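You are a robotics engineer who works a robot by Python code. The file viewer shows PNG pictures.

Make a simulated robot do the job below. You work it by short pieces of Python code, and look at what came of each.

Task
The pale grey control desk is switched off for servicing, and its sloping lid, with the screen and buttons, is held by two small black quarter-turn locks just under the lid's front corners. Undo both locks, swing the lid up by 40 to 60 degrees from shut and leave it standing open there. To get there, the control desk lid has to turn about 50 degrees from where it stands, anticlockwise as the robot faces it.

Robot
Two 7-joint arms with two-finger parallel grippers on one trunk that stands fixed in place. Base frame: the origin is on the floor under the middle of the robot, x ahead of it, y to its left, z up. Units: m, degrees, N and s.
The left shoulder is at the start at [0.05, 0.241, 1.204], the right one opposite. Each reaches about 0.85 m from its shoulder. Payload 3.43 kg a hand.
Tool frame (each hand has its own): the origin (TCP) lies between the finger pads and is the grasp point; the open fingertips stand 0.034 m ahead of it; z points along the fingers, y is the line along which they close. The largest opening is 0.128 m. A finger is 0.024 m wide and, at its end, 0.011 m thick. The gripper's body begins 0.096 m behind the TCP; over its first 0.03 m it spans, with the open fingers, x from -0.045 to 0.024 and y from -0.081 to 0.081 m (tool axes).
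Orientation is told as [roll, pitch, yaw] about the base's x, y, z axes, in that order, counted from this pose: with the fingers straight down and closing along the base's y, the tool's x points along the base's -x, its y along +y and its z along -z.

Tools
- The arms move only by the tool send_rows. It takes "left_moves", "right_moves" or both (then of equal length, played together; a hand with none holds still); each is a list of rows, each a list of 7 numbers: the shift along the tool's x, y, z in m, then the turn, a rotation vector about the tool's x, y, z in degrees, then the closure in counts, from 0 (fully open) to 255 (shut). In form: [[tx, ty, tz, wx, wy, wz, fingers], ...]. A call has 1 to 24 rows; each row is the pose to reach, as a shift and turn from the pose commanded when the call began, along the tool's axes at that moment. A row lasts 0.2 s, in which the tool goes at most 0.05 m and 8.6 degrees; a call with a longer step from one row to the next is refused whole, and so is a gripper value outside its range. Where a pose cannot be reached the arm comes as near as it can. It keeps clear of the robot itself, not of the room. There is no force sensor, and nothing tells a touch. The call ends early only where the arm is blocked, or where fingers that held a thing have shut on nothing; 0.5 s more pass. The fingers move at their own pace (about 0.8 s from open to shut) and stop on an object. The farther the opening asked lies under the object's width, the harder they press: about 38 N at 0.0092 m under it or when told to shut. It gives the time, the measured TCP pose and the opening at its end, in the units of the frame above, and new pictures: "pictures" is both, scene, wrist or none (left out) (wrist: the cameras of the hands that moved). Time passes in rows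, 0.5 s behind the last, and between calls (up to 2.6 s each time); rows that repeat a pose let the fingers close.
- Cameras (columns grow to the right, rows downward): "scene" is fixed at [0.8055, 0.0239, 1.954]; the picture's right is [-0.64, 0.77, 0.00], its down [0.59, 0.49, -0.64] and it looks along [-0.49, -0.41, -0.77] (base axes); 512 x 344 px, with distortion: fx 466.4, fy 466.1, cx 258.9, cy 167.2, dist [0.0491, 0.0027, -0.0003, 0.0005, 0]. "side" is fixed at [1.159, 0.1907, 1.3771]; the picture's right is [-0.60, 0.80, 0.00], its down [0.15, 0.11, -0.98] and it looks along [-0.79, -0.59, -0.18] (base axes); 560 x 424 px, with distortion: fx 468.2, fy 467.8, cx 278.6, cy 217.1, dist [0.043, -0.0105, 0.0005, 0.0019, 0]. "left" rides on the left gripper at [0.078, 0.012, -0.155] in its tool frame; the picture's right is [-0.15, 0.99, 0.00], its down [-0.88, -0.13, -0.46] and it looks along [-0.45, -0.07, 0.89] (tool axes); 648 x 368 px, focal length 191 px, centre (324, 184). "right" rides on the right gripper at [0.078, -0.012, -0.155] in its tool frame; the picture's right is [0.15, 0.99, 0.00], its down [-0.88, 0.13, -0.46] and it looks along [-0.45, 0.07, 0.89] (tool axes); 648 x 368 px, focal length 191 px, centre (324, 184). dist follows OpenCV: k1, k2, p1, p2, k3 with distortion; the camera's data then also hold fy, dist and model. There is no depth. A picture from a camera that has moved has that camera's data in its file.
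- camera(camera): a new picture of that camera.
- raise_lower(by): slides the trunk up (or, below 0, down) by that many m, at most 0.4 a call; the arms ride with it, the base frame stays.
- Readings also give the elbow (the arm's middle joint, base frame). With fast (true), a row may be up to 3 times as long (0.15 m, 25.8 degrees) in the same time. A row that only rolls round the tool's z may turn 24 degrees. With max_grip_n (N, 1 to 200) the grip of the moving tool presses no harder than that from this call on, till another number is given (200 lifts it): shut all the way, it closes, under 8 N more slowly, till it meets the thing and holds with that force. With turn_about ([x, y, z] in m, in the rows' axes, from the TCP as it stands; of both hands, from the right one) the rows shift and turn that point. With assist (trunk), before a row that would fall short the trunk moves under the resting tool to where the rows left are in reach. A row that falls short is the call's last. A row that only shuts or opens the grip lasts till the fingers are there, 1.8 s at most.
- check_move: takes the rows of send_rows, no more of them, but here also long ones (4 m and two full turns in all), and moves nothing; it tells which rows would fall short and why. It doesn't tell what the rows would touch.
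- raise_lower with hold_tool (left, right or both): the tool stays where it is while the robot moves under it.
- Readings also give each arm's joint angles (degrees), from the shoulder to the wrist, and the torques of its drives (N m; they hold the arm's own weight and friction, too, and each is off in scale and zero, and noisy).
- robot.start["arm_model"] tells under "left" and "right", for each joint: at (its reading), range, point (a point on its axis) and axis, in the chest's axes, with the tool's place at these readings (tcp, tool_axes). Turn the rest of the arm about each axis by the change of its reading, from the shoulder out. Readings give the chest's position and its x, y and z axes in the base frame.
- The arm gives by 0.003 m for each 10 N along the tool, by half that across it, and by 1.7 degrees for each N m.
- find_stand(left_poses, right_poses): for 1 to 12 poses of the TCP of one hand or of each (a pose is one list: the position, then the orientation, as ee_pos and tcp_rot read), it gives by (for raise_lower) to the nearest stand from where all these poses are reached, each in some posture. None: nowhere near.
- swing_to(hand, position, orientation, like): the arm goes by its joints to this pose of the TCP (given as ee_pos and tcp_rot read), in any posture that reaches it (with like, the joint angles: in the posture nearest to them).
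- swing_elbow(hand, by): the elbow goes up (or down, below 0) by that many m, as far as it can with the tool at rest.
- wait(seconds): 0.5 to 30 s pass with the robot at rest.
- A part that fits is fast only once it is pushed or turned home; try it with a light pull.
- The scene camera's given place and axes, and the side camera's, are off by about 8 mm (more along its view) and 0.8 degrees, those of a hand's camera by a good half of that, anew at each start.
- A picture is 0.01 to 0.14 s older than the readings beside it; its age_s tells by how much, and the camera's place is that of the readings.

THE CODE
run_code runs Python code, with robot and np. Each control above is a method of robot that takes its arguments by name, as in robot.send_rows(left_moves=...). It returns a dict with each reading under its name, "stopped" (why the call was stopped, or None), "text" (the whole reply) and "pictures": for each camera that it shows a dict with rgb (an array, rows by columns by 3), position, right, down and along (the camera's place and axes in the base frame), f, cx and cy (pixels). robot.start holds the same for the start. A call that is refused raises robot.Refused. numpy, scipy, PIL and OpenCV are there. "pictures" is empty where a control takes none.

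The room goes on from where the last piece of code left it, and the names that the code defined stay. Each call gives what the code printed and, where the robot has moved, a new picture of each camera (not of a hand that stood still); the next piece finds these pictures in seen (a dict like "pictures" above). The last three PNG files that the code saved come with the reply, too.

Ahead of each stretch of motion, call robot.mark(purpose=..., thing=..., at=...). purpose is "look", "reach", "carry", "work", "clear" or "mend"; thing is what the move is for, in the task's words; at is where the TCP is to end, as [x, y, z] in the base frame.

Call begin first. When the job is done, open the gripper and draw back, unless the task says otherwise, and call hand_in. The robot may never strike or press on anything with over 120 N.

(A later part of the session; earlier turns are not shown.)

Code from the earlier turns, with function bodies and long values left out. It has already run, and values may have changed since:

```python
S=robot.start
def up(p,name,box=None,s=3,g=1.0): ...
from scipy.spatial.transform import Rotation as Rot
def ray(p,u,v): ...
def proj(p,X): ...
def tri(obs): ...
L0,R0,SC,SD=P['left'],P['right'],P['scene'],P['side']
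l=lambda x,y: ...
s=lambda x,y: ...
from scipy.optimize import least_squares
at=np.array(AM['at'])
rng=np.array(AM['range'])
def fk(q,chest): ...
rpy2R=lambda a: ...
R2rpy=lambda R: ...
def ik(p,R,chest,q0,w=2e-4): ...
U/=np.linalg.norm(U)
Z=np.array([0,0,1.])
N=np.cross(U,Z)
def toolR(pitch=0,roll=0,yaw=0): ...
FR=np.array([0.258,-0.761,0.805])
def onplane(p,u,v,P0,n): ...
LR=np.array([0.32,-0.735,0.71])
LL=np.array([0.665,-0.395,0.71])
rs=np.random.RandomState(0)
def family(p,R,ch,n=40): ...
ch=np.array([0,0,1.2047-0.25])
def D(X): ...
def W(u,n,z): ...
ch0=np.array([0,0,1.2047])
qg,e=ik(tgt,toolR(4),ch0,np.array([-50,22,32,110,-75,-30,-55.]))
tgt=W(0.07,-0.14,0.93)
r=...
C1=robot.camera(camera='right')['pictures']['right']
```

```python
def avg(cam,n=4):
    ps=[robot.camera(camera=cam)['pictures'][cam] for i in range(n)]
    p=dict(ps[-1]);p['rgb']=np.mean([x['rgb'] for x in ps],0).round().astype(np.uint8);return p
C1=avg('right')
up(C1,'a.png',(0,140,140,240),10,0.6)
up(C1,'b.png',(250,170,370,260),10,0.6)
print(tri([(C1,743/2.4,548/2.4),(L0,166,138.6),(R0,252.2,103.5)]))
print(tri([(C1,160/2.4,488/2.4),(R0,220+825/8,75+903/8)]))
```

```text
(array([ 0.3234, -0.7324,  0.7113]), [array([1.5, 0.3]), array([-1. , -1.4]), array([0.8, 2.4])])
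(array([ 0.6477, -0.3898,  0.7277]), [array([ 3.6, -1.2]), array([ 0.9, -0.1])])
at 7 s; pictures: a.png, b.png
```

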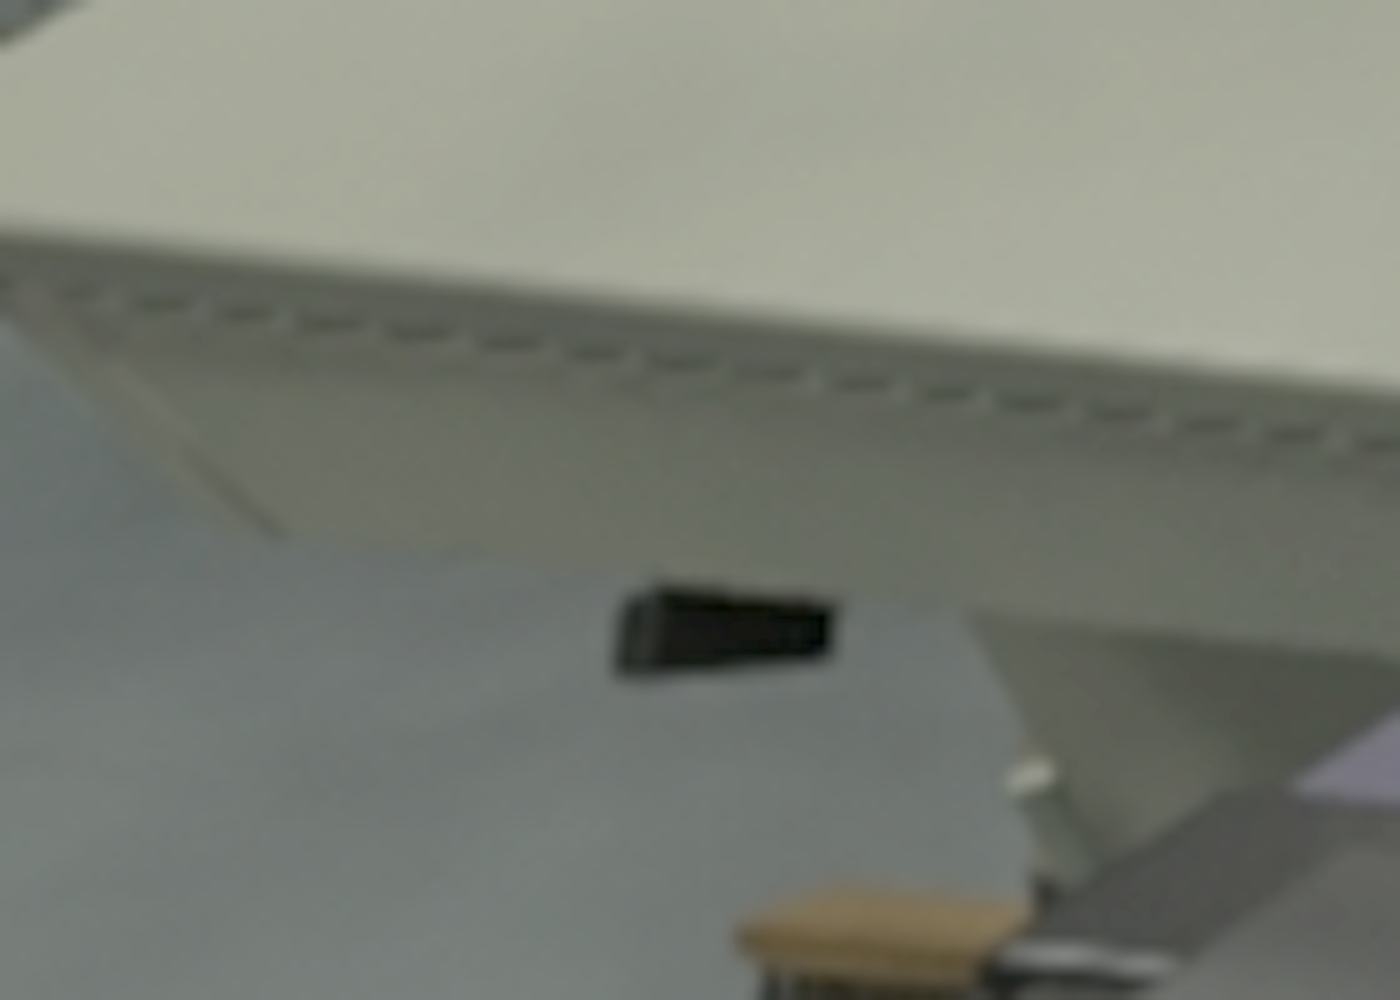

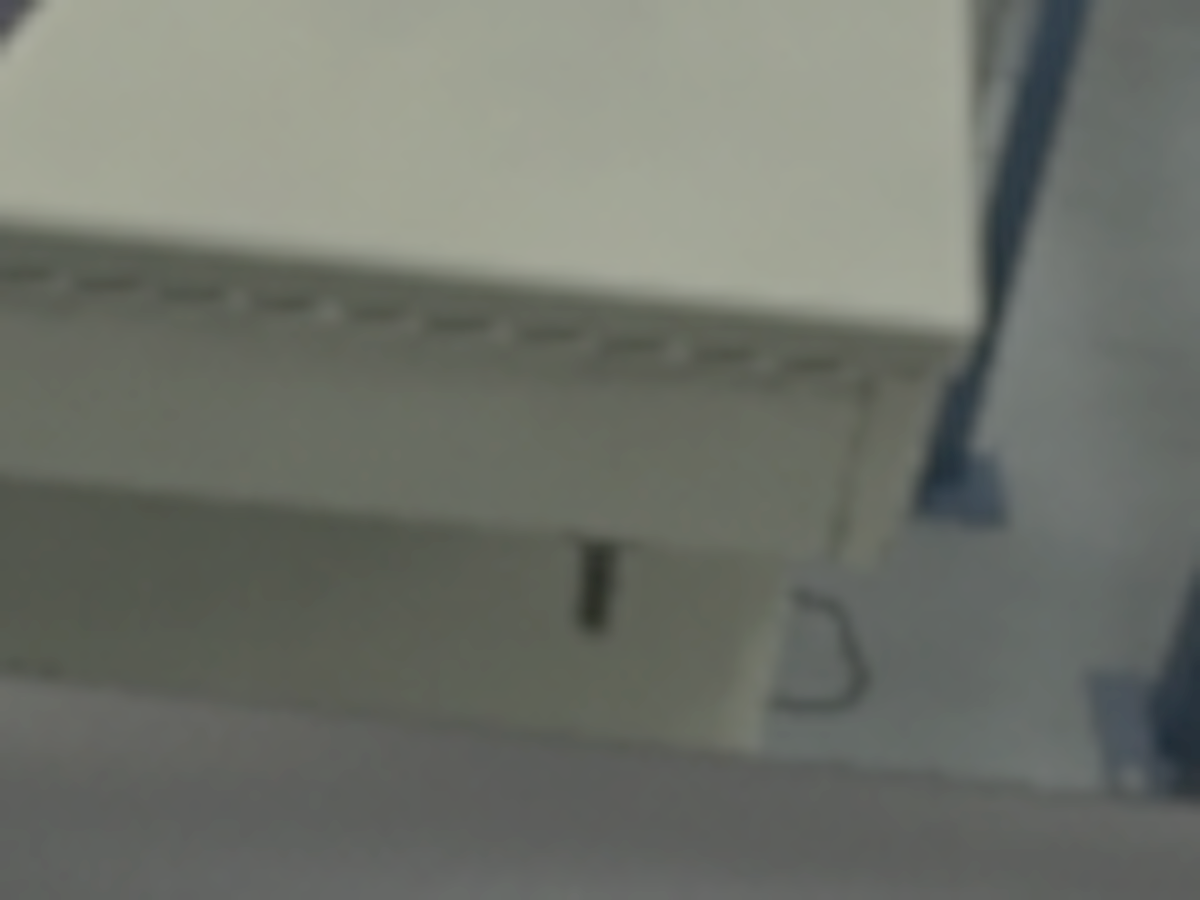

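```python
robot.mark(purpose='reach',thing='right quarter-turn lock',at=[0.21,-0.612,0.70])
r=robot.raise_lower(by=-0.23);print(r['text'])
C2=avg('right');L2=avg('left')
up(C2,'a.png',None,2.4,0.7)
up(C2,'b.png',(230,90,380,200),9,0.6)
up(L2,'c.png',(20,80,320,260),5,0.6)
```

```text
time: 10.8
left_ee_pos: [0.3045, -0.0212, 1.1687]
left_tcp_rot: [-0.2, -0.2, 0.1]
left_gripper_width: 0.1281
left_joint angles: [158.4, -3.0, -108.3, 53.0, 158.3, -115.3, 60.9]
left_joint torques: [7.34, 3.72, 1.69, -3.18, 0.07, -0.11, 0.0]
left_elbow: [0.1674, 0.206, 1.2578]
right_ee_pos: [0.2108, -0.6133, 0.6999]
right_tcp_rot: [-2.9, 86.1, 131.3]
right_gripper_width: 0.1279
right_joint angles: [-60.3, 10.1, 38.6, 122.9, -78.2, -22.6, -59.1]
right_joint torques: [-4.85, 2.6, 4.3, 5.1, -0.45, -0.54, 0.02]
right_elbow: [-0.2042, -0.3123, 0.8138]
trunk travel left (down, up): [-0.145, 0.256]
chest position: [0.0006, -0.0007, 0.9741]
chest axes: [[1.0, 0.0, 0.0], [0.0, 1.0, 0.0], [0.0, 0.0, 1.0]]
at 11 s; pictures: scene, right, left, side, a.png, b.png, c.png
```

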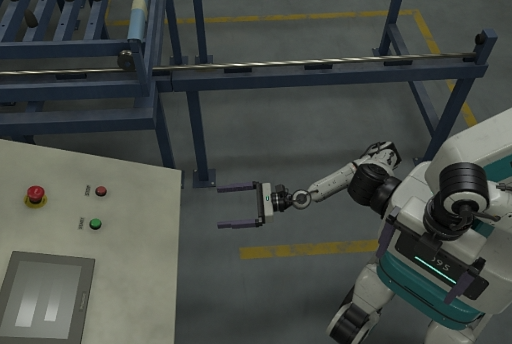

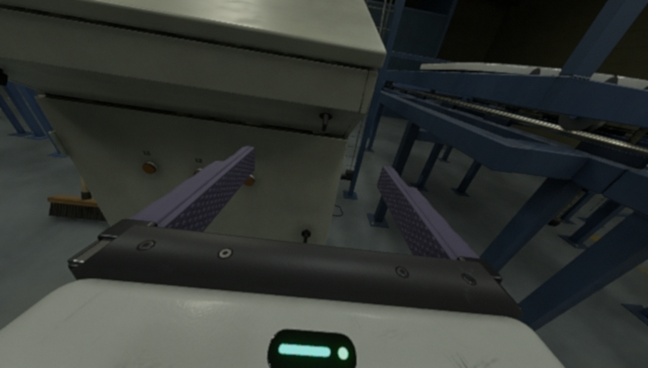

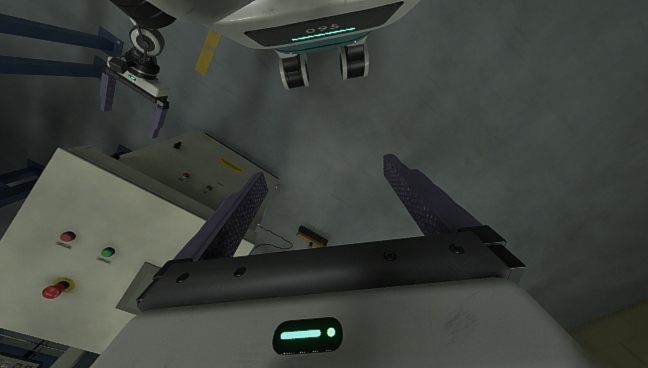

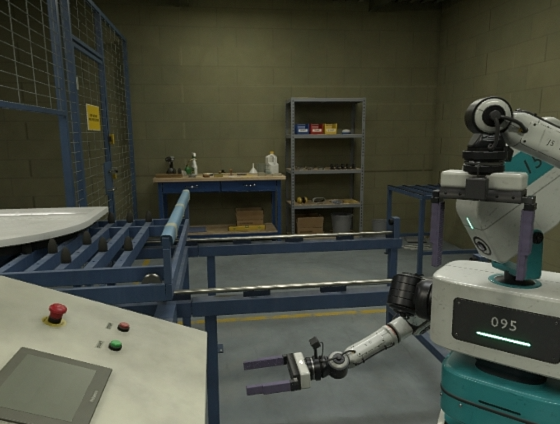

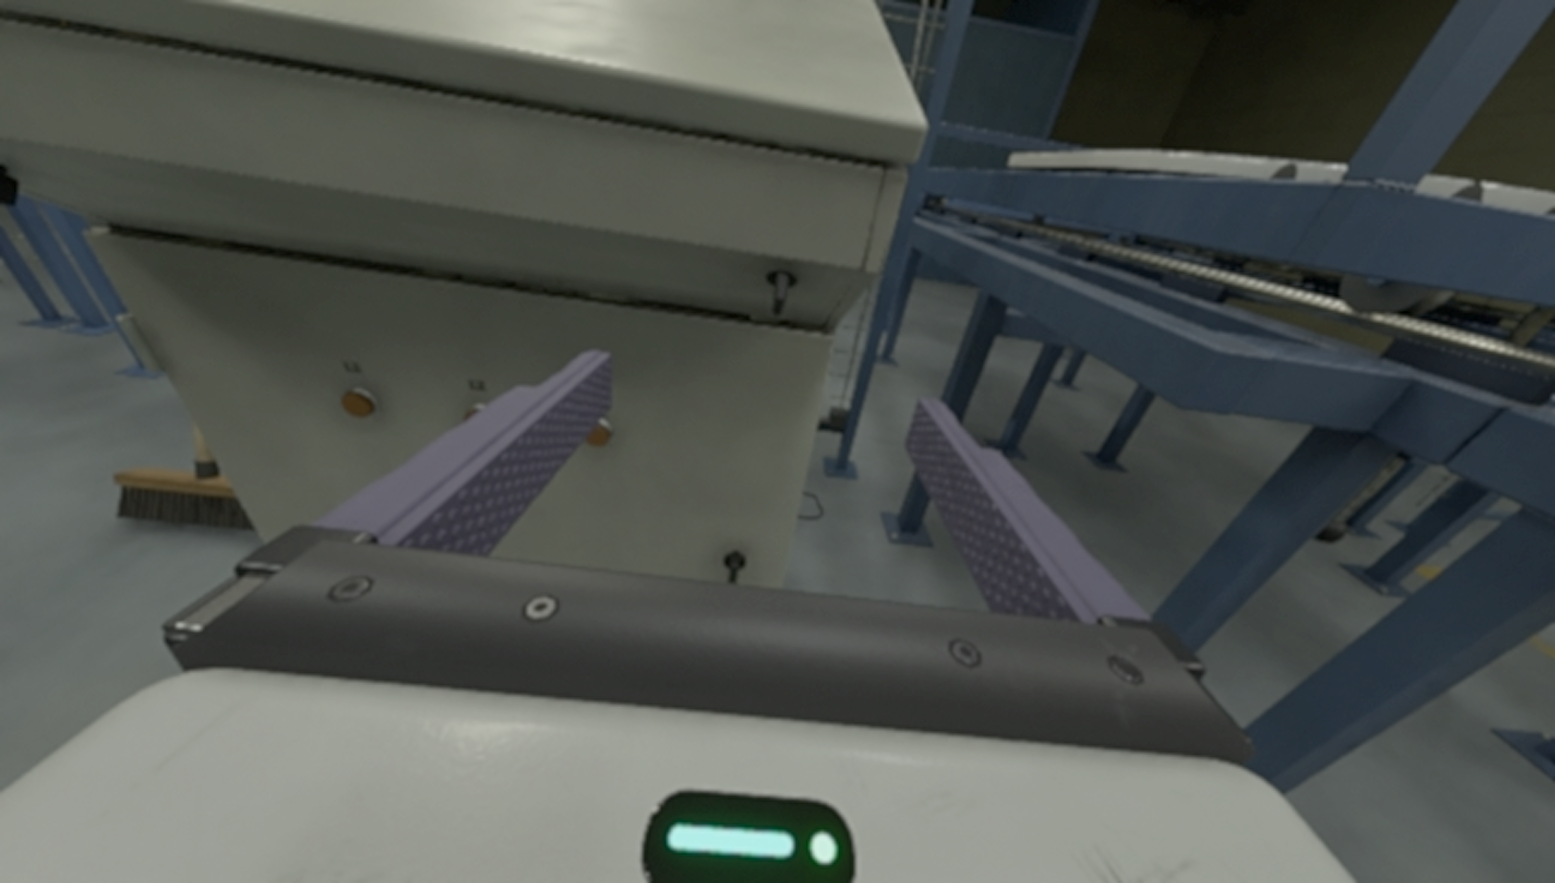

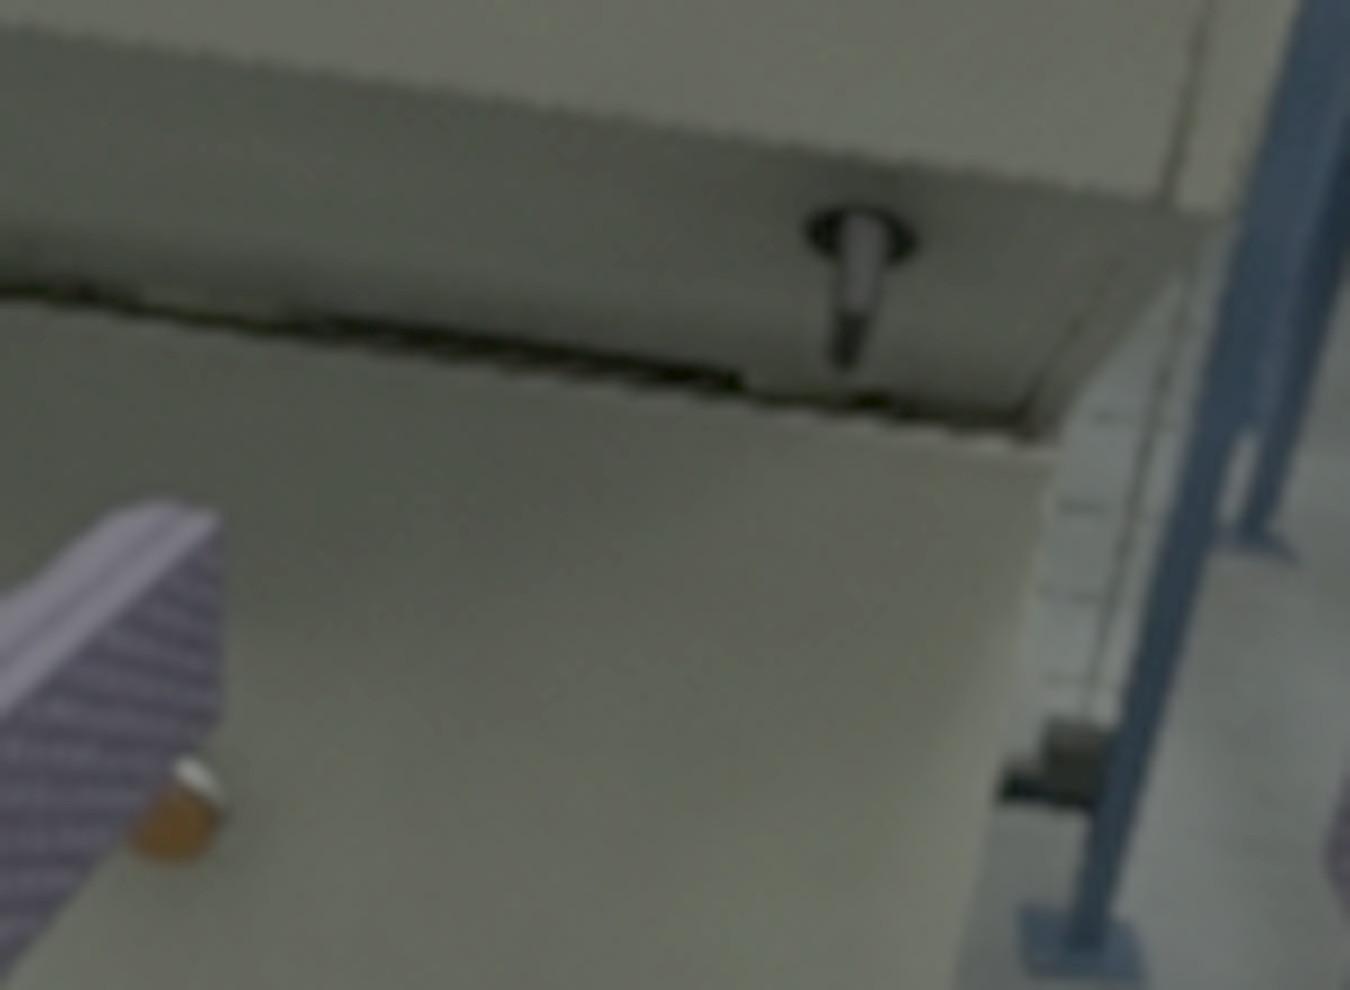

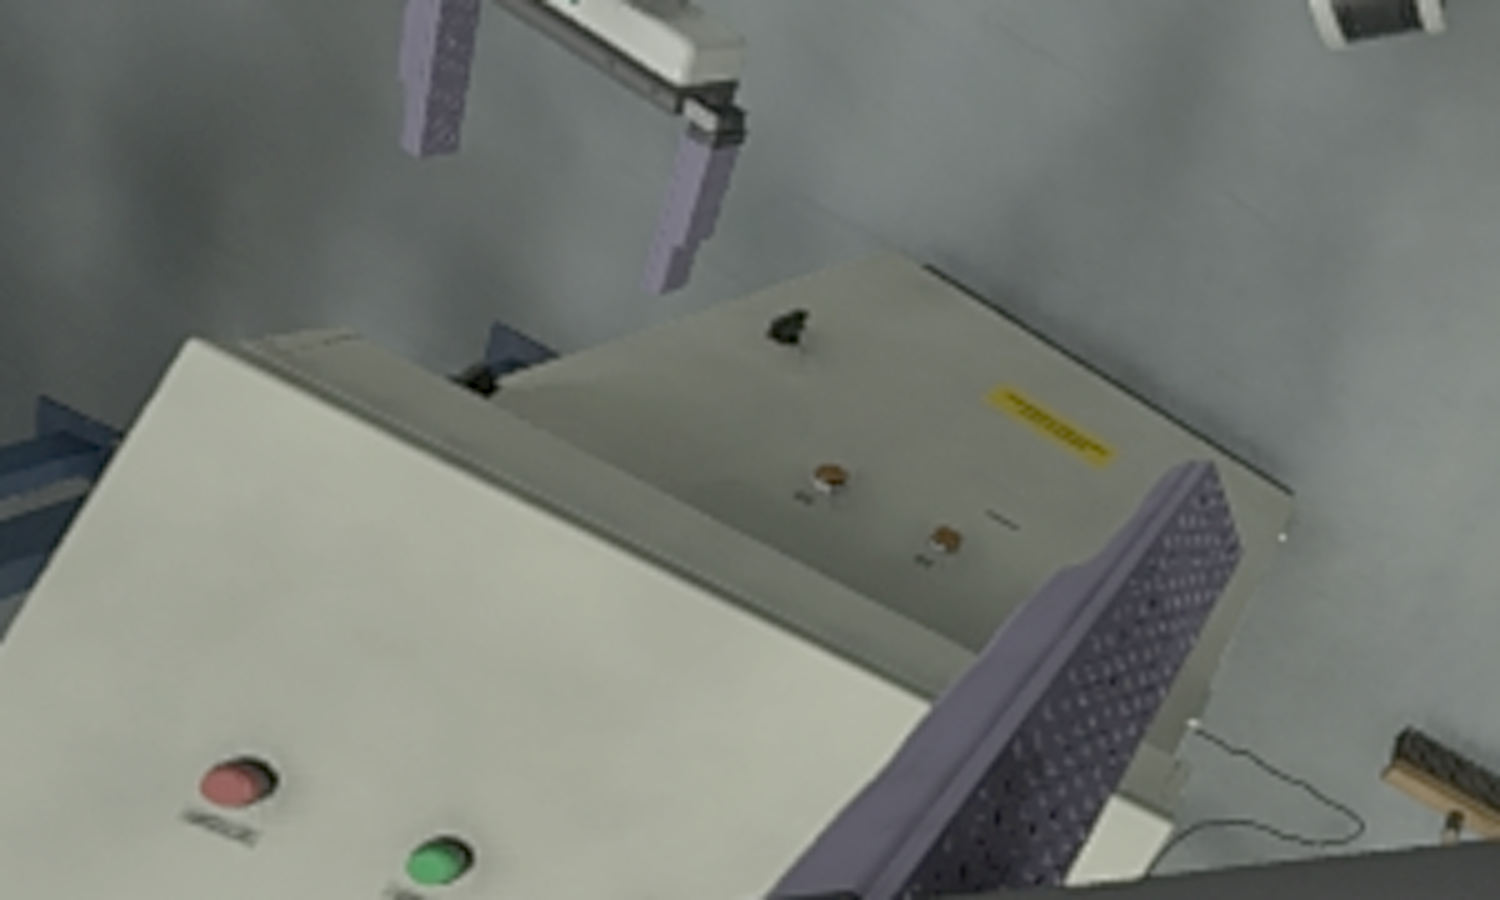

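```python
up(C2,'a.png',(300,30,420,150),10,0.6)
up(C2,'b.png',(230,135,410,205),8,0.6)
up(C1,'c.png',(90,30,370,140),5.5,0.7)
```

```text
at 11 s; pictures: a.png, b.png, c.png
```

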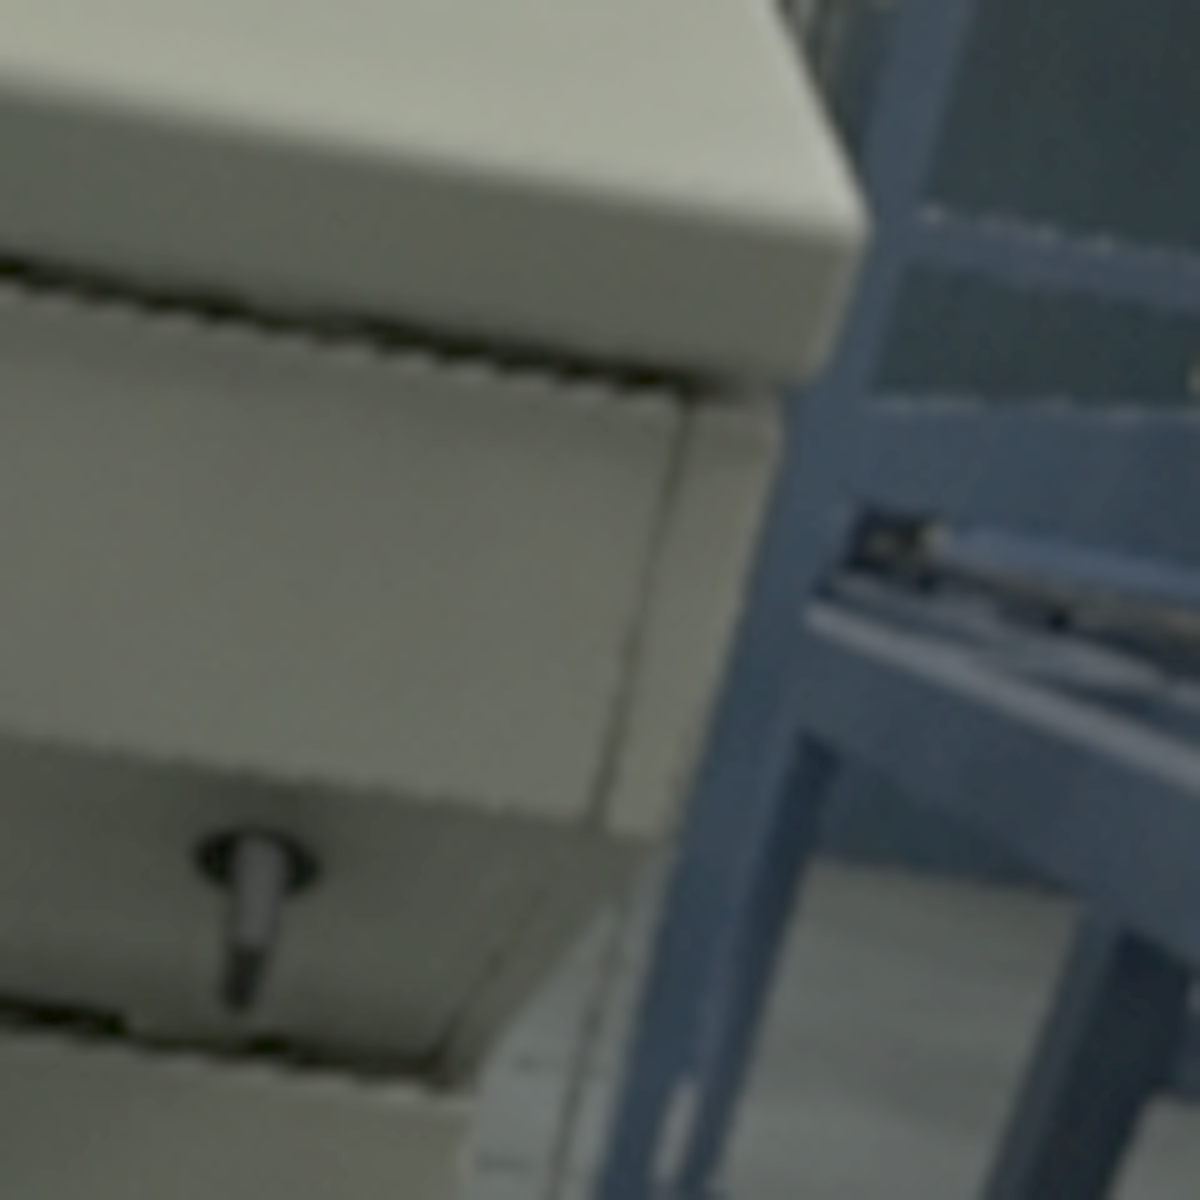

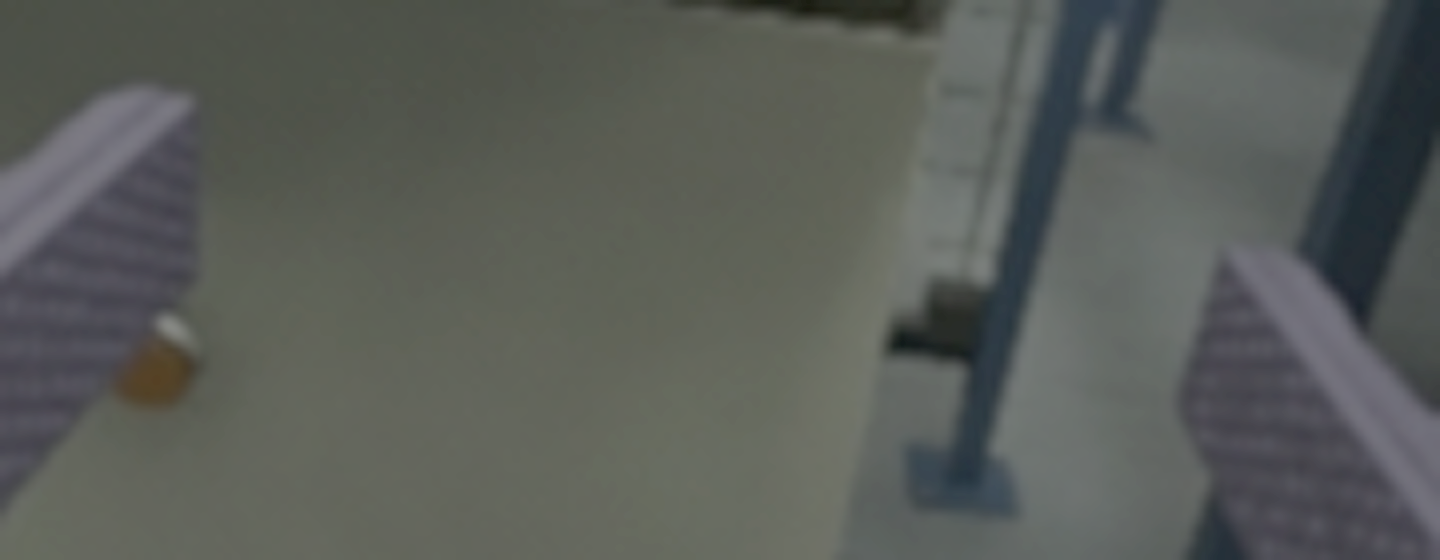

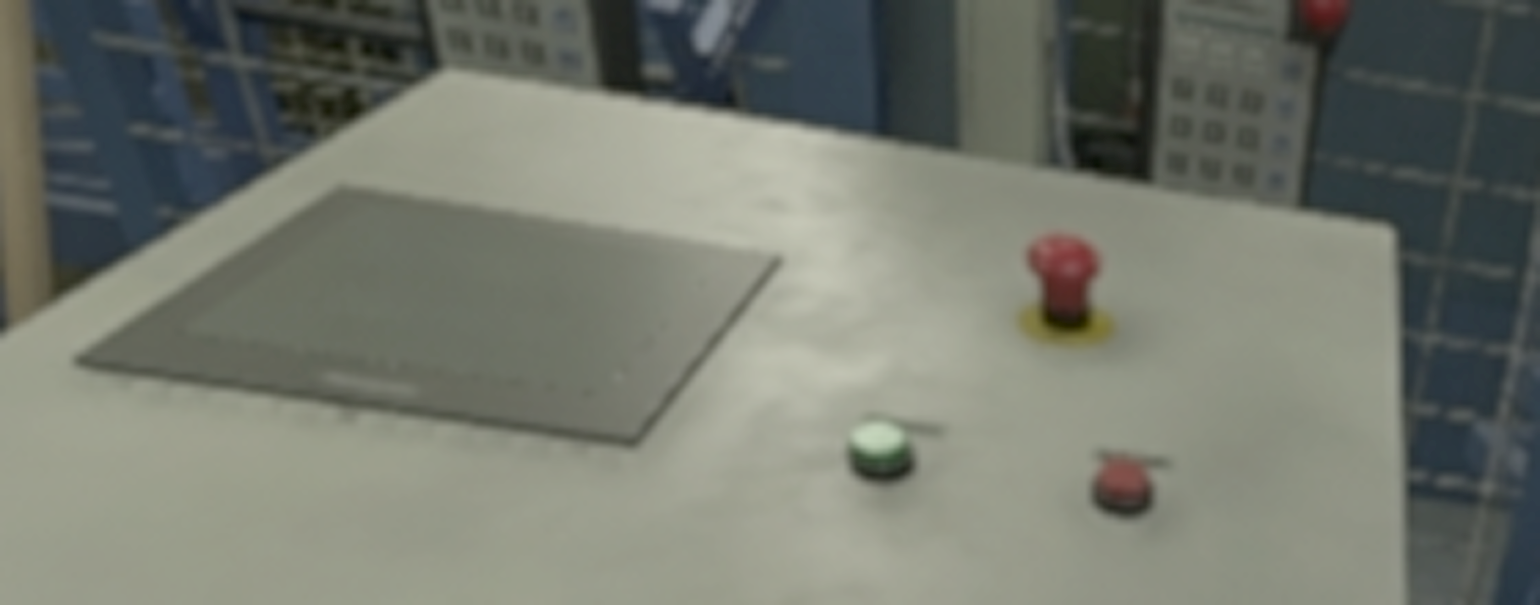

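```python
for p,c in ((L0,'left'),(L2,'left'),(R0,'right'),(C1,'right'),(C2,'right'),(SC,'scene'),(SD,'side')): p['cam']=c
def ob(p,x0,y0,s): return lambda x,y:(p,x0+x/s,y0+y/s)
l=ob(L0,40,100,5);r_=ob(R0,80,70,5);s_=ob(SC,0,0,3);sd=ob(SD,0,240,5);l2=ob(L2,20,80,5)
c1=ob(C1,90,30,5.5);c1b=ob(C1,250,170,10);c1a=ob(C1,0,140,10);c1f=ob(C1,0,0,2.4);c2=ob(C2,300,30,10);c2f=ob(C2,0,0,2.4)
F={'FR':[l(463,152),r_(768,83),s_(545,511),sd(1037,460),c1b(982,335),c2(872,235),l2(190,337)],
'FL':[l(1152,541),r_(1272,680),l2(1175,822)],
'BR':[l(77,764),r_(84,636),c1(1396,226)],
'BL':[c1(445,68)],
'stop':[l(477,483),r_(659,441),s_(303,571),sd(621,426),c1(1123,474),l2(229,788)],
'start':[l(616,549),s_(286,669),sd(579,516),c1(880,438),l2(433,863)],
'scrFR':[l(750,592),r_(887,628),s_(285,777),sd(561,645),c1(636,441)],
'scrBR':[l(636,768),r_(708,779),s_(39,754),sd(110,535),c1(781,257)],
'scrFL':[r_(1069,801),c1(72,359)],
'seamB':[c1b(836,565),c2(595,828)],
'seamT':[c1b(868,385),c2(686,402)],
'wallB':[c1b(876,570),c2(668,838),l2(350,328),l(541,150)],
'wingF':[c1b(592,632),c2(251,948)],
'doorlock':[l(816,181),r_(914,196),l2(786,335),c2f(734,561)],
'L1':[l(1036,396),c2f(357,403)],
'L3':[l(865,291),l2(832,474),ob(C2,230,135,8)(155,372)],
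'foot':[c1f(829,526),c2f(840,467)],
}
Ft={k:v for k,v in F.items() if len(v)>1}
cams=['left','right','scene','side']
def corr(p,e):
    q=dict(p);A=np.c_[p['right'],p['down'],p['along']];A2=A@Rot.from_rotvec(e[3:]).as_matrix()
    q['position']=p['position']+A@e[:3];q['right'],q['down'],q['along']=A2.T;return q
Rt=rpy2R(S['right_tcp_rot'])
TC={'position':Rt.T@(R0['position']-np.array(S['right_ee_pos'])),'right':Rt.T@R0['right'],'down':Rt.T@R0['down'],'along':Rt.T@R0['along'],'f':191.1,'cx':324,'cy':184,'cam':'right'}
print(TC)
tips=np.array([[.012,-.064,.034],[-.012,-.064,.034],[.012,.064,.034],[-.012,.064,.034]])
tipo=np.array([[198,97],[200,280],[1222,250],[1176,410]])/8+[230,135]
print(proj(TC,tips),tipo)
def BA(Ft,usetips=0.0):
    keys=list(Ft)
    x0=np.r_[np.zeros(24),np.concatenate([tri(Ft[k])[0] for k in keys])]
    def f(x):
        E={c:x[6*i:6*i+6] for i,c in enumerate(cams)};res=[];cache={}
        for i,k in enumerate(keys):
            X=x[24+3*i:27+3*i]
            for p,u,v in Ft[k]:
                if id(p) not in cache: cache[id(p)]=corr(p,E[p['cam']])
                res+=list((proj(cache[id(p)],X)-[u,v])/0.4)
        for c in cams:
            sc=0.55 if c in('left','right') else 1
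            res+=list(E[c][:3]/(0.005*sc))+list(E[c][3:]/np.radians(0.5*sc))
        res+=list(usetips*(proj(corr(TC,E['right']),tips)-tipo).mean(0))
        return np.array(res)
    s=least_squares(f,x0,loss='soft_l1',f_scale=2,x_scale=0.003)
    cov=np.linalg.inv(s.jac.T@s.jac);sdv=np.sqrt(np.diag(cov))
    return {c:s.x[6*i:6*i+6] for i,c in enumerate(cams)},{k:s.x[24+3*i:27+3*i] for i,k in enumerate(keys)},sdv
E,X,sdv=BA(Ft)
for c in cams: print(c,E[c][:3],np.degrees(E[c][3:]))
print(sdv[6:12])
cc=lambda p:corr(p,E[p['cam']])
for k in X: print(k,X[k],D(X[k]),[np.round(proj(cc(p),X[k])-[u,v],1).tolist() for p,u,v in Ft[k]])
print(proj(cc(TC),tips)-tipo)
```

```text
{'position': array([ 0.0774, -0.0109, -0.1564]), 'right': array([0.1478, 0.989 , 0.0011]), 'down': array([-0.8796,  0.132 , -0.457 ]), 'along': array([-0.4522,  0.0666,  0.8894]), 'f': 191.1, 'cx': 324, 'cy': 184, 'cam': 'right'}
[[263.3673 148.2811]
 [263.2708 169.7268]
 [384.571  165.6131]
 [378.3527 185.3314]] [[254.75  147.125]
 [255.    170.   ]
 [382.75  166.25 ]
 [377.    186.25 ]]
left [ 0.001  -0.0011 -0.0067] [-0.0185 -0.0076  0.5051]
right [0.003  0.002  0.0085] [-0.1832 -0.0886  0.5385]
scene [0.0002 0.0012 0.0072] [-0.4031 -0.2332 -0.3062]
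side [-0.0042 -0.0043 -0.0031] [ 0.1724 -0.0964  0.8217]
[0.0018 0.0017 0.0034 0.0025 0.0022 0.0023]
FR [ 0.261  -0.7572  0.8083] [ 0.0048 -0.0006  0.8083] [[-0.0, 0.1], [-0.1, 0.1], [-0.4, 0.3], [0.1, 0.3], [-0.3, -0.2], [0.5, -0.1], [0.3, -0.4]]
FL [ 0.6929 -0.334   0.8104] [ 0.6095 -0.0013  0.8104] [[0.3, 0.5], [0.0, -0.6], [-0.1, 0.1]]
BR [ 0.6364 -1.1381  1.0116] [0.007  0.5342 1.0116] [[0.1, 0.0], [-0.2, -0.2], [-0.3, -0.1]]
stop [ 0.4975 -0.8111  0.9018] [0.1363 0.2033 0.9018] [[-0.0, 0.5], [0.2, 0.3], [-0.0, -0.1], [0.1, -0.2], [0.1, 0.3], [-0.0, -0.2]]
start [ 0.573  -0.7358  0.9022] [0.2429 0.2021 0.9022] [[-0.1, 0.4], [0.1, -0.2], [0.1, 0.0], [-0.1, 0.6], [-0.0, 0.5]]
scrFR [ 0.6366 -0.6578  0.8902] [0.3429 0.1909 0.8902] [[-0.2, -0.1], [0.1, -0.2], [0.1, 0.0], [-0.3, -0.2], [-0.2, 0.2]]
scrBR [ 0.757  -0.78    0.9544] [0.3435 0.3624 0.9544] [[0.1, -0.6], [-0.0, 0.4], [0.2, 0.0], [-0.1, 0.1], [0.3, -0.4]]
scrFL [ 0.7922 -0.5009  0.8931] [0.5638 0.1874 0.8931] [[0.4, 0.0], [0.1, -0.1]]
seamB [ 0.2819 -0.7574  0.7337] [0.0196 0.0141 0.7337] [[-0.4, -0.1], [0.3, 0.1]]
seamT [ 0.278  -0.7502  0.7881] [0.0219 0.0062 0.7881] [[-0.1, -0.0], [0.1, 0.0]]
wallB [ 0.2749 -0.7646  0.7335] [0.0096 0.0144 0.7335] [[0.2, -0.1], [-0.5, 0.1], [-1.1, -0.7], [0.5, 0.4]]
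wingF [ 0.3141 -0.7213  0.7104] [0.0679 0.0108 0.7104] [[-0.1, -0.0], [0.1, 0.0]]
doorlock [ 0.3817 -0.7768  0.3871] [0.0774 0.0978 0.3871] [[-0.2, 0.2], [-0.1, 0.1], [-0.2, -0.2], [-0.2, 0.2]]
L1 [ 0.6349 -0.523   0.5453] [0.4359 0.0933 0.5453] [[0.6, -0.4], [0.1, -0.2]]
L3 [ 0.4843 -0.6768  0.5371] [0.2207 0.0979 0.5371] [[-0.0, -0.1], [0.1, 0.0], [0.0, -0.1]]
foot [ 0.6883 -1.4966  0.0532] [-0.2065  0.8268  0.0532] [[-1.1, -0.2], [0.9, 0.2]]
[[ 2.6974 -2.4804]
 [ 2.9042 -2.7796]
 [ 1.6661 -4.5645]
 [ 1.1243 -3.81  ]]
at 11 s; pictures: none, as the robot has not moved
```

```python
def BA(Ft,usetips=0.0):
    keys=list(Ft)
    x0=np.r_[np.zeros(24),np.concatenate([tri(Ft[k])[0] for k in keys])]
    def f(x):
        E={c:x[6*i:6*i+6] for i,c in enumerate(cams)};res=[];cache={};XX={}
        for i,k in enumerate(keys):
            X=x[24+3*i:27+3*i];XX[k]=X
            for p,u,v in Ft[k]:
                if id(p) not in cache: cache[id(p)]=corr(p,E[p['cam']])
                res+=list((proj(cache[id(p)],X)-[u,v])/0.5)
        for c in cams:
            sc=0.55 if c in('left','right') else 1
            res+=list(E[c][:3]/(np.array([0.006,0.006,0.014])*sc))+list(E[c][3:]/np.radians(0.6*sc))
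        res+=list(usetips*(proj(corr(TC,E['right']),tips)-tipo).ravel())
        res+=[(XX['FR'][2]-XX['FL'][2])/0.0005,(XX['L1'][2]-XX['L3'][2])/0.001,(XX['scrFR'][2]-XX['scrFL'][2])/0.0005]
        return np.array(res)
    s=least_squares(f,x0,loss='soft_l1',f_scale=2,x_scale=0.003)
    cov=np.linalg.inv(s.jac.T@s.jac);sdv=np.sqrt(np.diag(cov));print('cost',s.cost)
    return {c:s.x[6*i:6*i+6] for i,c in enumerate(cams)},{k:s.x[24+3*i:27+3*i] for i,k in enumerate(keys)},sdv
Rt=rpy2R(r['right_tcp_rot'])
print(Rt.T@(C2['position']-np.array(r['right_ee_pos'])),Rt.T@C2['along'],Rt.T@C2['right'])
TC['position']=np.array([0.078,-0.012,-0.155])
Ft.pop('foot')
for ut in (0,1.0):
    E,X,sdv=BA(Ft,ut)
    for c in cams: print(c,E[c][:3],np.degrees(E[c][3:]))
    for k in X: print(k,X[k],D(X[k]))
    print(proj(cc(TC),tips)-tipo)
```

```text
[ 0.0784 -0.0123 -0.1555] [-0.4526  0.0664  0.8892] [0.1474 0.989  0.0012]
cost 24.6489528034986
left [ 0.0002 -0.0017 -0.0064] [-0.0108  0.0649  0.3688]
right [0.0027 0.0021 0.0109] [-0.1618 -0.1193  0.3706]
scene [-0.0001  0.002   0.0114] [-0.4132 -0.3445 -0.417 ]
side [-0.0036 -0.0038 -0.0027] [ 0.1568 -0.2204  0.7222]
FR [ 0.2628 -0.7584  0.8072] [0.0053 0.0015 0.8072]
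FL [ 0.6951 -0.3346  0.8072] [0.6106 0.0006 0.8072]
BR [ 0.6393 -1.1386  1.0105] [0.0087 0.5366 1.0105]
stop [ 0.4993 -0.8117  0.9006] [0.1371 0.2049 0.9006]
start [ 0.5745 -0.7362  0.9009] [0.2436 0.2035 0.9009]
scrFR [ 0.6378 -0.6581  0.8891] [0.3435 0.1919 0.8891]
scrBR [ 0.7584 -0.78    0.9529] [0.3446 0.3634 0.9529]
scrFL [ 0.7963 -0.5007  0.8893] [0.5669 0.1902 0.8893]
seamB [ 0.2837 -0.7586  0.7325] [0.02   0.0163 0.7325]
seamT [ 0.2799 -0.7513  0.7869] [0.0225 0.0084 0.7869]
wallB [ 0.2767 -0.7657  0.7323] [0.0101 0.0164 0.7323]
wingF [ 0.3158 -0.7224  0.7091] [0.0683 0.0128 0.7091]
doorlock [ 0.3836 -0.7786  0.3849] [0.0775 0.1004 0.3849]
L1 [ 0.6419 -0.5238  0.5393] [0.4403 0.0988 0.5393]
L3 [ 0.4833 -0.6759  0.5385] [0.2206 0.0966 0.5385]
[[ 3.1619 -2.0363]
 [ 3.293  -2.0006]
 [ 4.1783 -3.4951]
 [ 3.35   -2.4735]]
cost 28.212589761705992
left [-0.0004 -0.0028 -0.01  ] [0.0468 0.0686 0.2573]
right [ 0.007  -0.0001  0.009 ] [-0.1916 -0.3592  0.1996]
scene [0.0002 0.0018 0.0119] [-0.2712 -0.3245 -0.4924]
side [-0.0029 -0.0041  0.0005] [ 0.2619 -0.2225  0.7265]
FR [ 0.2606 -0.759   0.8103] [0.0033 0.0004 0.8103]
FL [ 0.6915 -0.3341  0.8103] [ 0.6084 -0.0022  0.8103]
BR [ 0.6388 -1.1392  1.0132] [0.0079 0.5367 1.0132]
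stop [ 0.4972 -0.8114  0.9036] [0.1358 0.2032 0.9036]
start [ 0.5723 -0.736   0.9037] [0.2422 0.2018 0.9037]
scrFR [ 0.6354 -0.6578  0.8919] [0.342  0.19   0.8919]
scrBR [ 0.7561 -0.779   0.9557] [0.3436 0.3611 0.9557]
scrFL [ 0.7928 -0.4996  0.8921] [0.5651 0.1869 0.8921]
seamB [ 0.2816 -0.7599  0.7357] [0.0177 0.0157 0.7357]
seamT [ 0.2779 -0.7526  0.7901] [0.0201 0.0079 0.7901]
wallB [ 0.2746 -0.7668  0.7355] [0.0078 0.0157 0.7355]
wingF [ 0.3135 -0.7235  0.7123] [0.0659 0.012  0.7123]
doorlock [ 0.3815 -0.7798  0.3875] [0.0752 0.0998 0.3875]
L1 [ 0.6387 -0.5234  0.5422] [0.4383 0.0962 0.5422]
L3 [ 0.4808 -0.6762  0.5414] [0.2186 0.0951 0.5414]
[[ 0.4558  0.4038]
 [ 0.7248  0.0363]
 [ 0.2823 -1.0397]
 [-0.3074 -0.3349]]
at 11 s; pictures: none, as the robot has not moved
```

```python
U=X['FL']-X['FR'];U[2]=0;U/=np.linalg.norm(U);N=np.cross(U,Z);FR=X['FR'].copy()
print(U,N,FR)
for k in X: print(k,D(X[k]))
def onU(o,u): return D(onplane(cc(o[0]),o[1],o[2],W(u,0,0),U))
def onN(o,n): return D(onplane(cc(o[0]),o[1],o[2],W(0,n,0),N))
for n in (0.10,0.11,0.12,0.13): print(n,onN(c2(432,1062),n),onN(c2(465,1100),n),onN(c2f(92,232),n))
print('wingL side')
for o in ((655,680),(835,655),(838,603),(665,590)): print(onU(c1a(*o),0.539))
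for o in ((612,675),(625,598)): print(onU(c1a(*o),0.547))
print('seam L',onN(c1a(285,540),0.0155))
print('left edge', onU(c2f(22,193),0.600),onU(c2f(85,222),0.600))
for n in (0.02,0.03,0.04): print(n,onN(c2(193,858),n),onN(c2(322,872),n),onN(c2(260,825),n),onN(c2(255,898),n),onN(c2(238,1015),n))
up(C2,'a.png',(0,40,100,120),14,0.55)
```

```text
[0.712  0.7021 0.    ] [ 0.7021 -0.712   0.    ] [ 0.2606 -0.759   0.8103]
FR [0.     0.     0.8103]
FL [ 0.6052 -0.      0.8103]
BR [0.0023 0.5363 1.0132]
stop [0.1316 0.2034 0.9036]
start [0.2381 0.2025 0.9037]
scrFR [0.338  0.1911 0.8919]
scrBR [0.3388 0.3621 0.9557]
scrFL [0.5611 0.1889 0.8921]
seamB [0.0144 0.0154 0.7357]
seamT [0.0168 0.0076 0.7901]
wallB [0.0045 0.0154 0.7355]
wingF [0.0626 0.0118 0.7123]
doorlock [0.0715 0.0997 0.3875]
L1 [0.4347 0.0977 0.5422]
L3 [0.2149 0.0957 0.5414]
0.1 [0.0206 0.1    0.6729] [0.0124 0.1    0.6661] [0.5909 0.1    0.6672]
0.11 [0.0192 0.11   0.6699] [0.0109 0.11   0.6629] [0.6045 0.11   0.6641]
0.12 [0.0179 0.12   0.667 ] [0.0093 0.12   0.6598] [0.6181 0.12   0.661 ]
0.13 [0.0165 0.13   0.664 ] [0.0077 0.13   0.6567] [0.6317 0.13   0.6579]
wingL side
[0.539  0.0089 0.7142]
[0.539  0.0347 0.7002]
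[0.539  0.0399 0.71  ]
[0.539  0.0179 0.7294]
[0.547  0.0091 0.7142]
[0.547  0.0174 0.7267]
seam L [0.601  0.0155 0.7341]
left edge [0.6    0.0823 0.6934] [0.6    0.1061 0.6723]
0.02 [0.0732 0.02   0.7223] [0.0536 0.02   0.723 ] [0.0639 0.02   0.7284] [0.0631 0.02   0.7178] [0.0632 0.02   0.6996]
0.03 [0.0732 0.03   0.7202] [0.0529 0.03   0.7209] [0.0636 0.03   0.7265] [0.0628 0.03   0.7155] [0.0629 0.03   0.6968]
0.04 [0.0733 0.04   0.7181] [0.0523 0.04   0.7188] [0.0633 0.04   0.7246] [0.0625 0.04   0.7133] [0.0626 0.04   0.6939]
at 11 s; pictures: a.png
```

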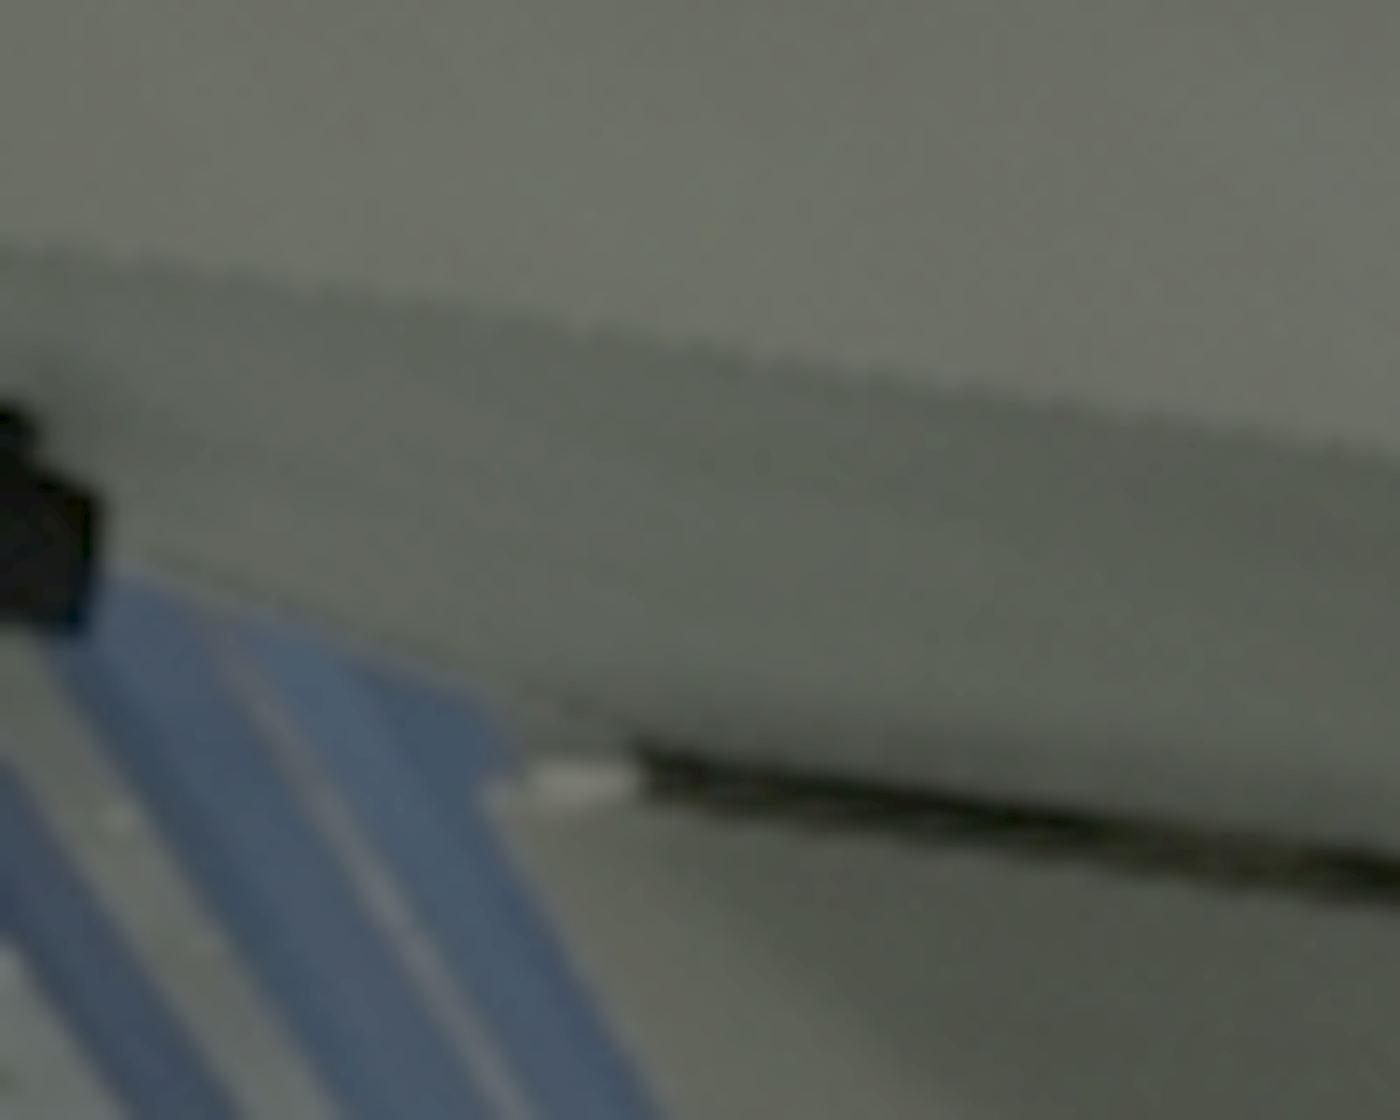

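```python
EL=58
A=N*np.cos(np.radians(EL))+Z*np.sin(np.radians(EL))
tipR=W(0.0627,0.0245,0.7045);tipL=W(0.543,0.0245,0.7045)
ch=np.array([0,0,0.83])
for nm,t,pit,b in (('R',tipR,-58,0.02),('Rpre',tipR,-58,0.06),('L',tipL,-50,0.02)):
    print(nm)
    Rr=toolR(pit)
    for q in family(t-Rr[:,2]*b,Rr,ch,25): print('  ',np.round(q),fk(q,ch)[2][3])
for j4 in (2,10,20,30):
    J=fk(np.array([0,0,0,j4,0,0,0.]),ch)[2];print(j4,np.linalg.norm(J[5]-J[1]))
```

```text
R
   [  18.   74.  -76.   59.  -59. -115.  -10.] [ 0.0865 -0.5341  0.733 ]
   [ -15.   48.   11.   59. -116.  -85.  -11.] [ 0.0157 -0.4758  0.6292]
   [  -5.   31.   39.   59. -154.  -71.    3.] [ 0.0431 -0.4133  0.5715]
   [ 12.  20.  67.  59. 164. -69.  24.] [ 0.116  -0.364   0.5524]
   [ 38.  18. 106.  59. 113. -86.  44.] [ 0.2237 -0.3569  0.5998]
   [ 48.  22. 121.  59.  95. -97.  46.] [ 0.2515 -0.3748  0.6349]
   [ 17.  74. -74.  59. 120. 115. 170.] [ 0.0847 -0.5339  0.7319]
   [ -9.  67. -30.  59.  99. 104. 166.] [ 0.0465 -0.5233  0.6998]
   [-16.  54.   1.  59.  75.  90. 167.] [ 0.019  -0.4932  0.651 ]
   [-13.  44.  19.  59.  54.  80. 172.] [ 0.0175 -0.4593  0.6111]
   [   4.   24.   55.   59.    3.   68. -165.] [ 0.08   -0.3824  0.5549]
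   [  40.   19.  108.   59.  -70.   88. -136.] [ 0.2292 -0.3591  0.6052]
Rpre
   [   5.   68.  -59.   55.  -67. -115.  -10.] [ 0.0711 -0.5227  0.7003]
   [  -6.   29.   38.   55. -154.  -76.    4.] [ 0.0374 -0.4029  0.565 ]
   [  48.   24.  131.   55.   88. -105.   45.] [ 0.2453 -0.3823  0.6338]
   [  5.  68. -60.  55. 113. 115. 170.] [ 0.0712 -0.5227  0.7003]
   [ -9.  62. -31.  55.  96. 107. 167.] [ 0.0432 -0.5114  0.6768]
   [-14.  43.  13.  55.  58.  87. 172.] [ 0.0141 -0.4555  0.6079]
   [   9.   18.   67.   55.  -14.   75. -157.] [ 0.1039 -0.356   0.5464]
   [  37.   18.  112.   55.  -69.   93. -137.] [ 0.2169 -0.3548  0.5939]
L
   [  70.   15. -139.   34.  -16. -107.  -38.] [ 0.3294 -0.3081  0.7117]
   [ 55.  20. -84.  34. -69. -97. -50.] [ 0.2963 -0.3303  0.663 ]
   [ 48.  18. -55.  34. -96. -89. -51.] [ 0.2797 -0.3192  0.6359]
   [  43.   13.  -35.   34. -115.  -83.  -49.] [ 0.2708 -0.3022  0.6201]
   [  41.   -0.   12.   34. -164.  -74.  -38.] [ 0.2669 -0.2453  0.6076]
   [ 71.  -6. 147.  34.  62. -99. -18.] [ 0.3379 -0.221   0.715 ]
   [ 43.  12. -31.  34.  61.  82. 131.] [ 0.2695 -0.2982  0.6176]
   [ 40.   4.   0.  34.  29.  75. 138.] [ 0.2653 -0.2612  0.6069]
   [ 44.  -7.  39.  34. -12.  73. 150.] [ 0.2763 -0.2152  0.6187]
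2 0.6106482955963547
10 0.6112001134703287
20 0.6077046824212808
30 0.5995855272693941
at 11 s; pictures: none, as the robot has not moved
```

```python
from scipy.spatial.transform import Slerp
def meas(r): return np.array(r['right_ee_pos']),rpy2R(r['right_tcp_rot'])
cnt=lambda w:float(np.clip(255*(1-w/0.128),0,255))
def rows_of(poses):
    p0,R0_=CMD
    return [list(map(float,np.r_[R0_.T@(p-p0),Rot.from_matrix(R0_.T@R).as_rotvec(degrees=True),g])) for p,R,g in poses]
def seg(a,b,g,n=None,dl=0.04,da=7.5):
    (p0,Ra),(p1,Rb)=a,b
    rv=Rot.from_matrix(Ra.T@Rb).as_rotvec()
    n=n or int(max(1,np.ceil(np.linalg.norm(p1-p0)/dl),np.ceil(np.degrees(np.linalg.norm(rv))/da)))
    return [(p0+(p1-p0)*i/n,Ra@Rot.from_rotvec(rv*i/n).as_matrix(),g) for i in range(1,n+1)]
LOG=[]
def show(r):
    p,R=meas(r)
    print('stopped',r['stopped'],'t',r['time'],'D',D(p),'w',r['right_gripper_width'],'chest',r['chest position'])
    print(' err tool',CMD[1].T@(p-CMD[0]),Rot.from_matrix(CMD[1].T@R).as_rotvec(degrees=True))
    print(' q',r['right_joint angles'],'tau',r['right_joint torques'])
def go(poses,**kw):
    global CMD,r
    r=robot.send_rows(right_moves=rows_of(poses),**kw);LOG.append(r)
    CMD=(poses[-1][0],poses[-1][1]);show(r)
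    if r['stopped']: print(r['text'])
    return r
fl=lambda v:list(map(float,v))
pre=tipR-A*0.062
robot.mark(purpose='reach',thing='right quarter-turn lock',at=fl(pre))
r=robot.raise_lower(by=-0.144)
CMD=(tgt-Z*0.374,rpy2R([0,86,134.3517]));show(r)
C3=avg('right');C3['cam']='right'
path=seg(CMD,(pre,toolR(-EL)),cnt(0.034))
print(robot.check_move(right_moves=rows_of(path))['text'])
up(C3,'a.png',(200,0,420,120),7,0.6)
```

```text
stopped None t 13.2 D [ 0.0675 -0.1391  0.5555] w 0.1279 chest [0.0008, 0.0001, 0.8308]
 err tool [-0.0004 -0.0001  0.0011] [-0.1445  0.005   0.2058]
 q [-60.3, 10.1, 38.6, 122.9, -78.1, -22.5, -59.3] tau [-4.32, 2.43, 3.94, 5.15, -0.44, -0.59, 0.06]
every row is in reach
at 13 s; pictures: scene, right, left, side, a.png
```

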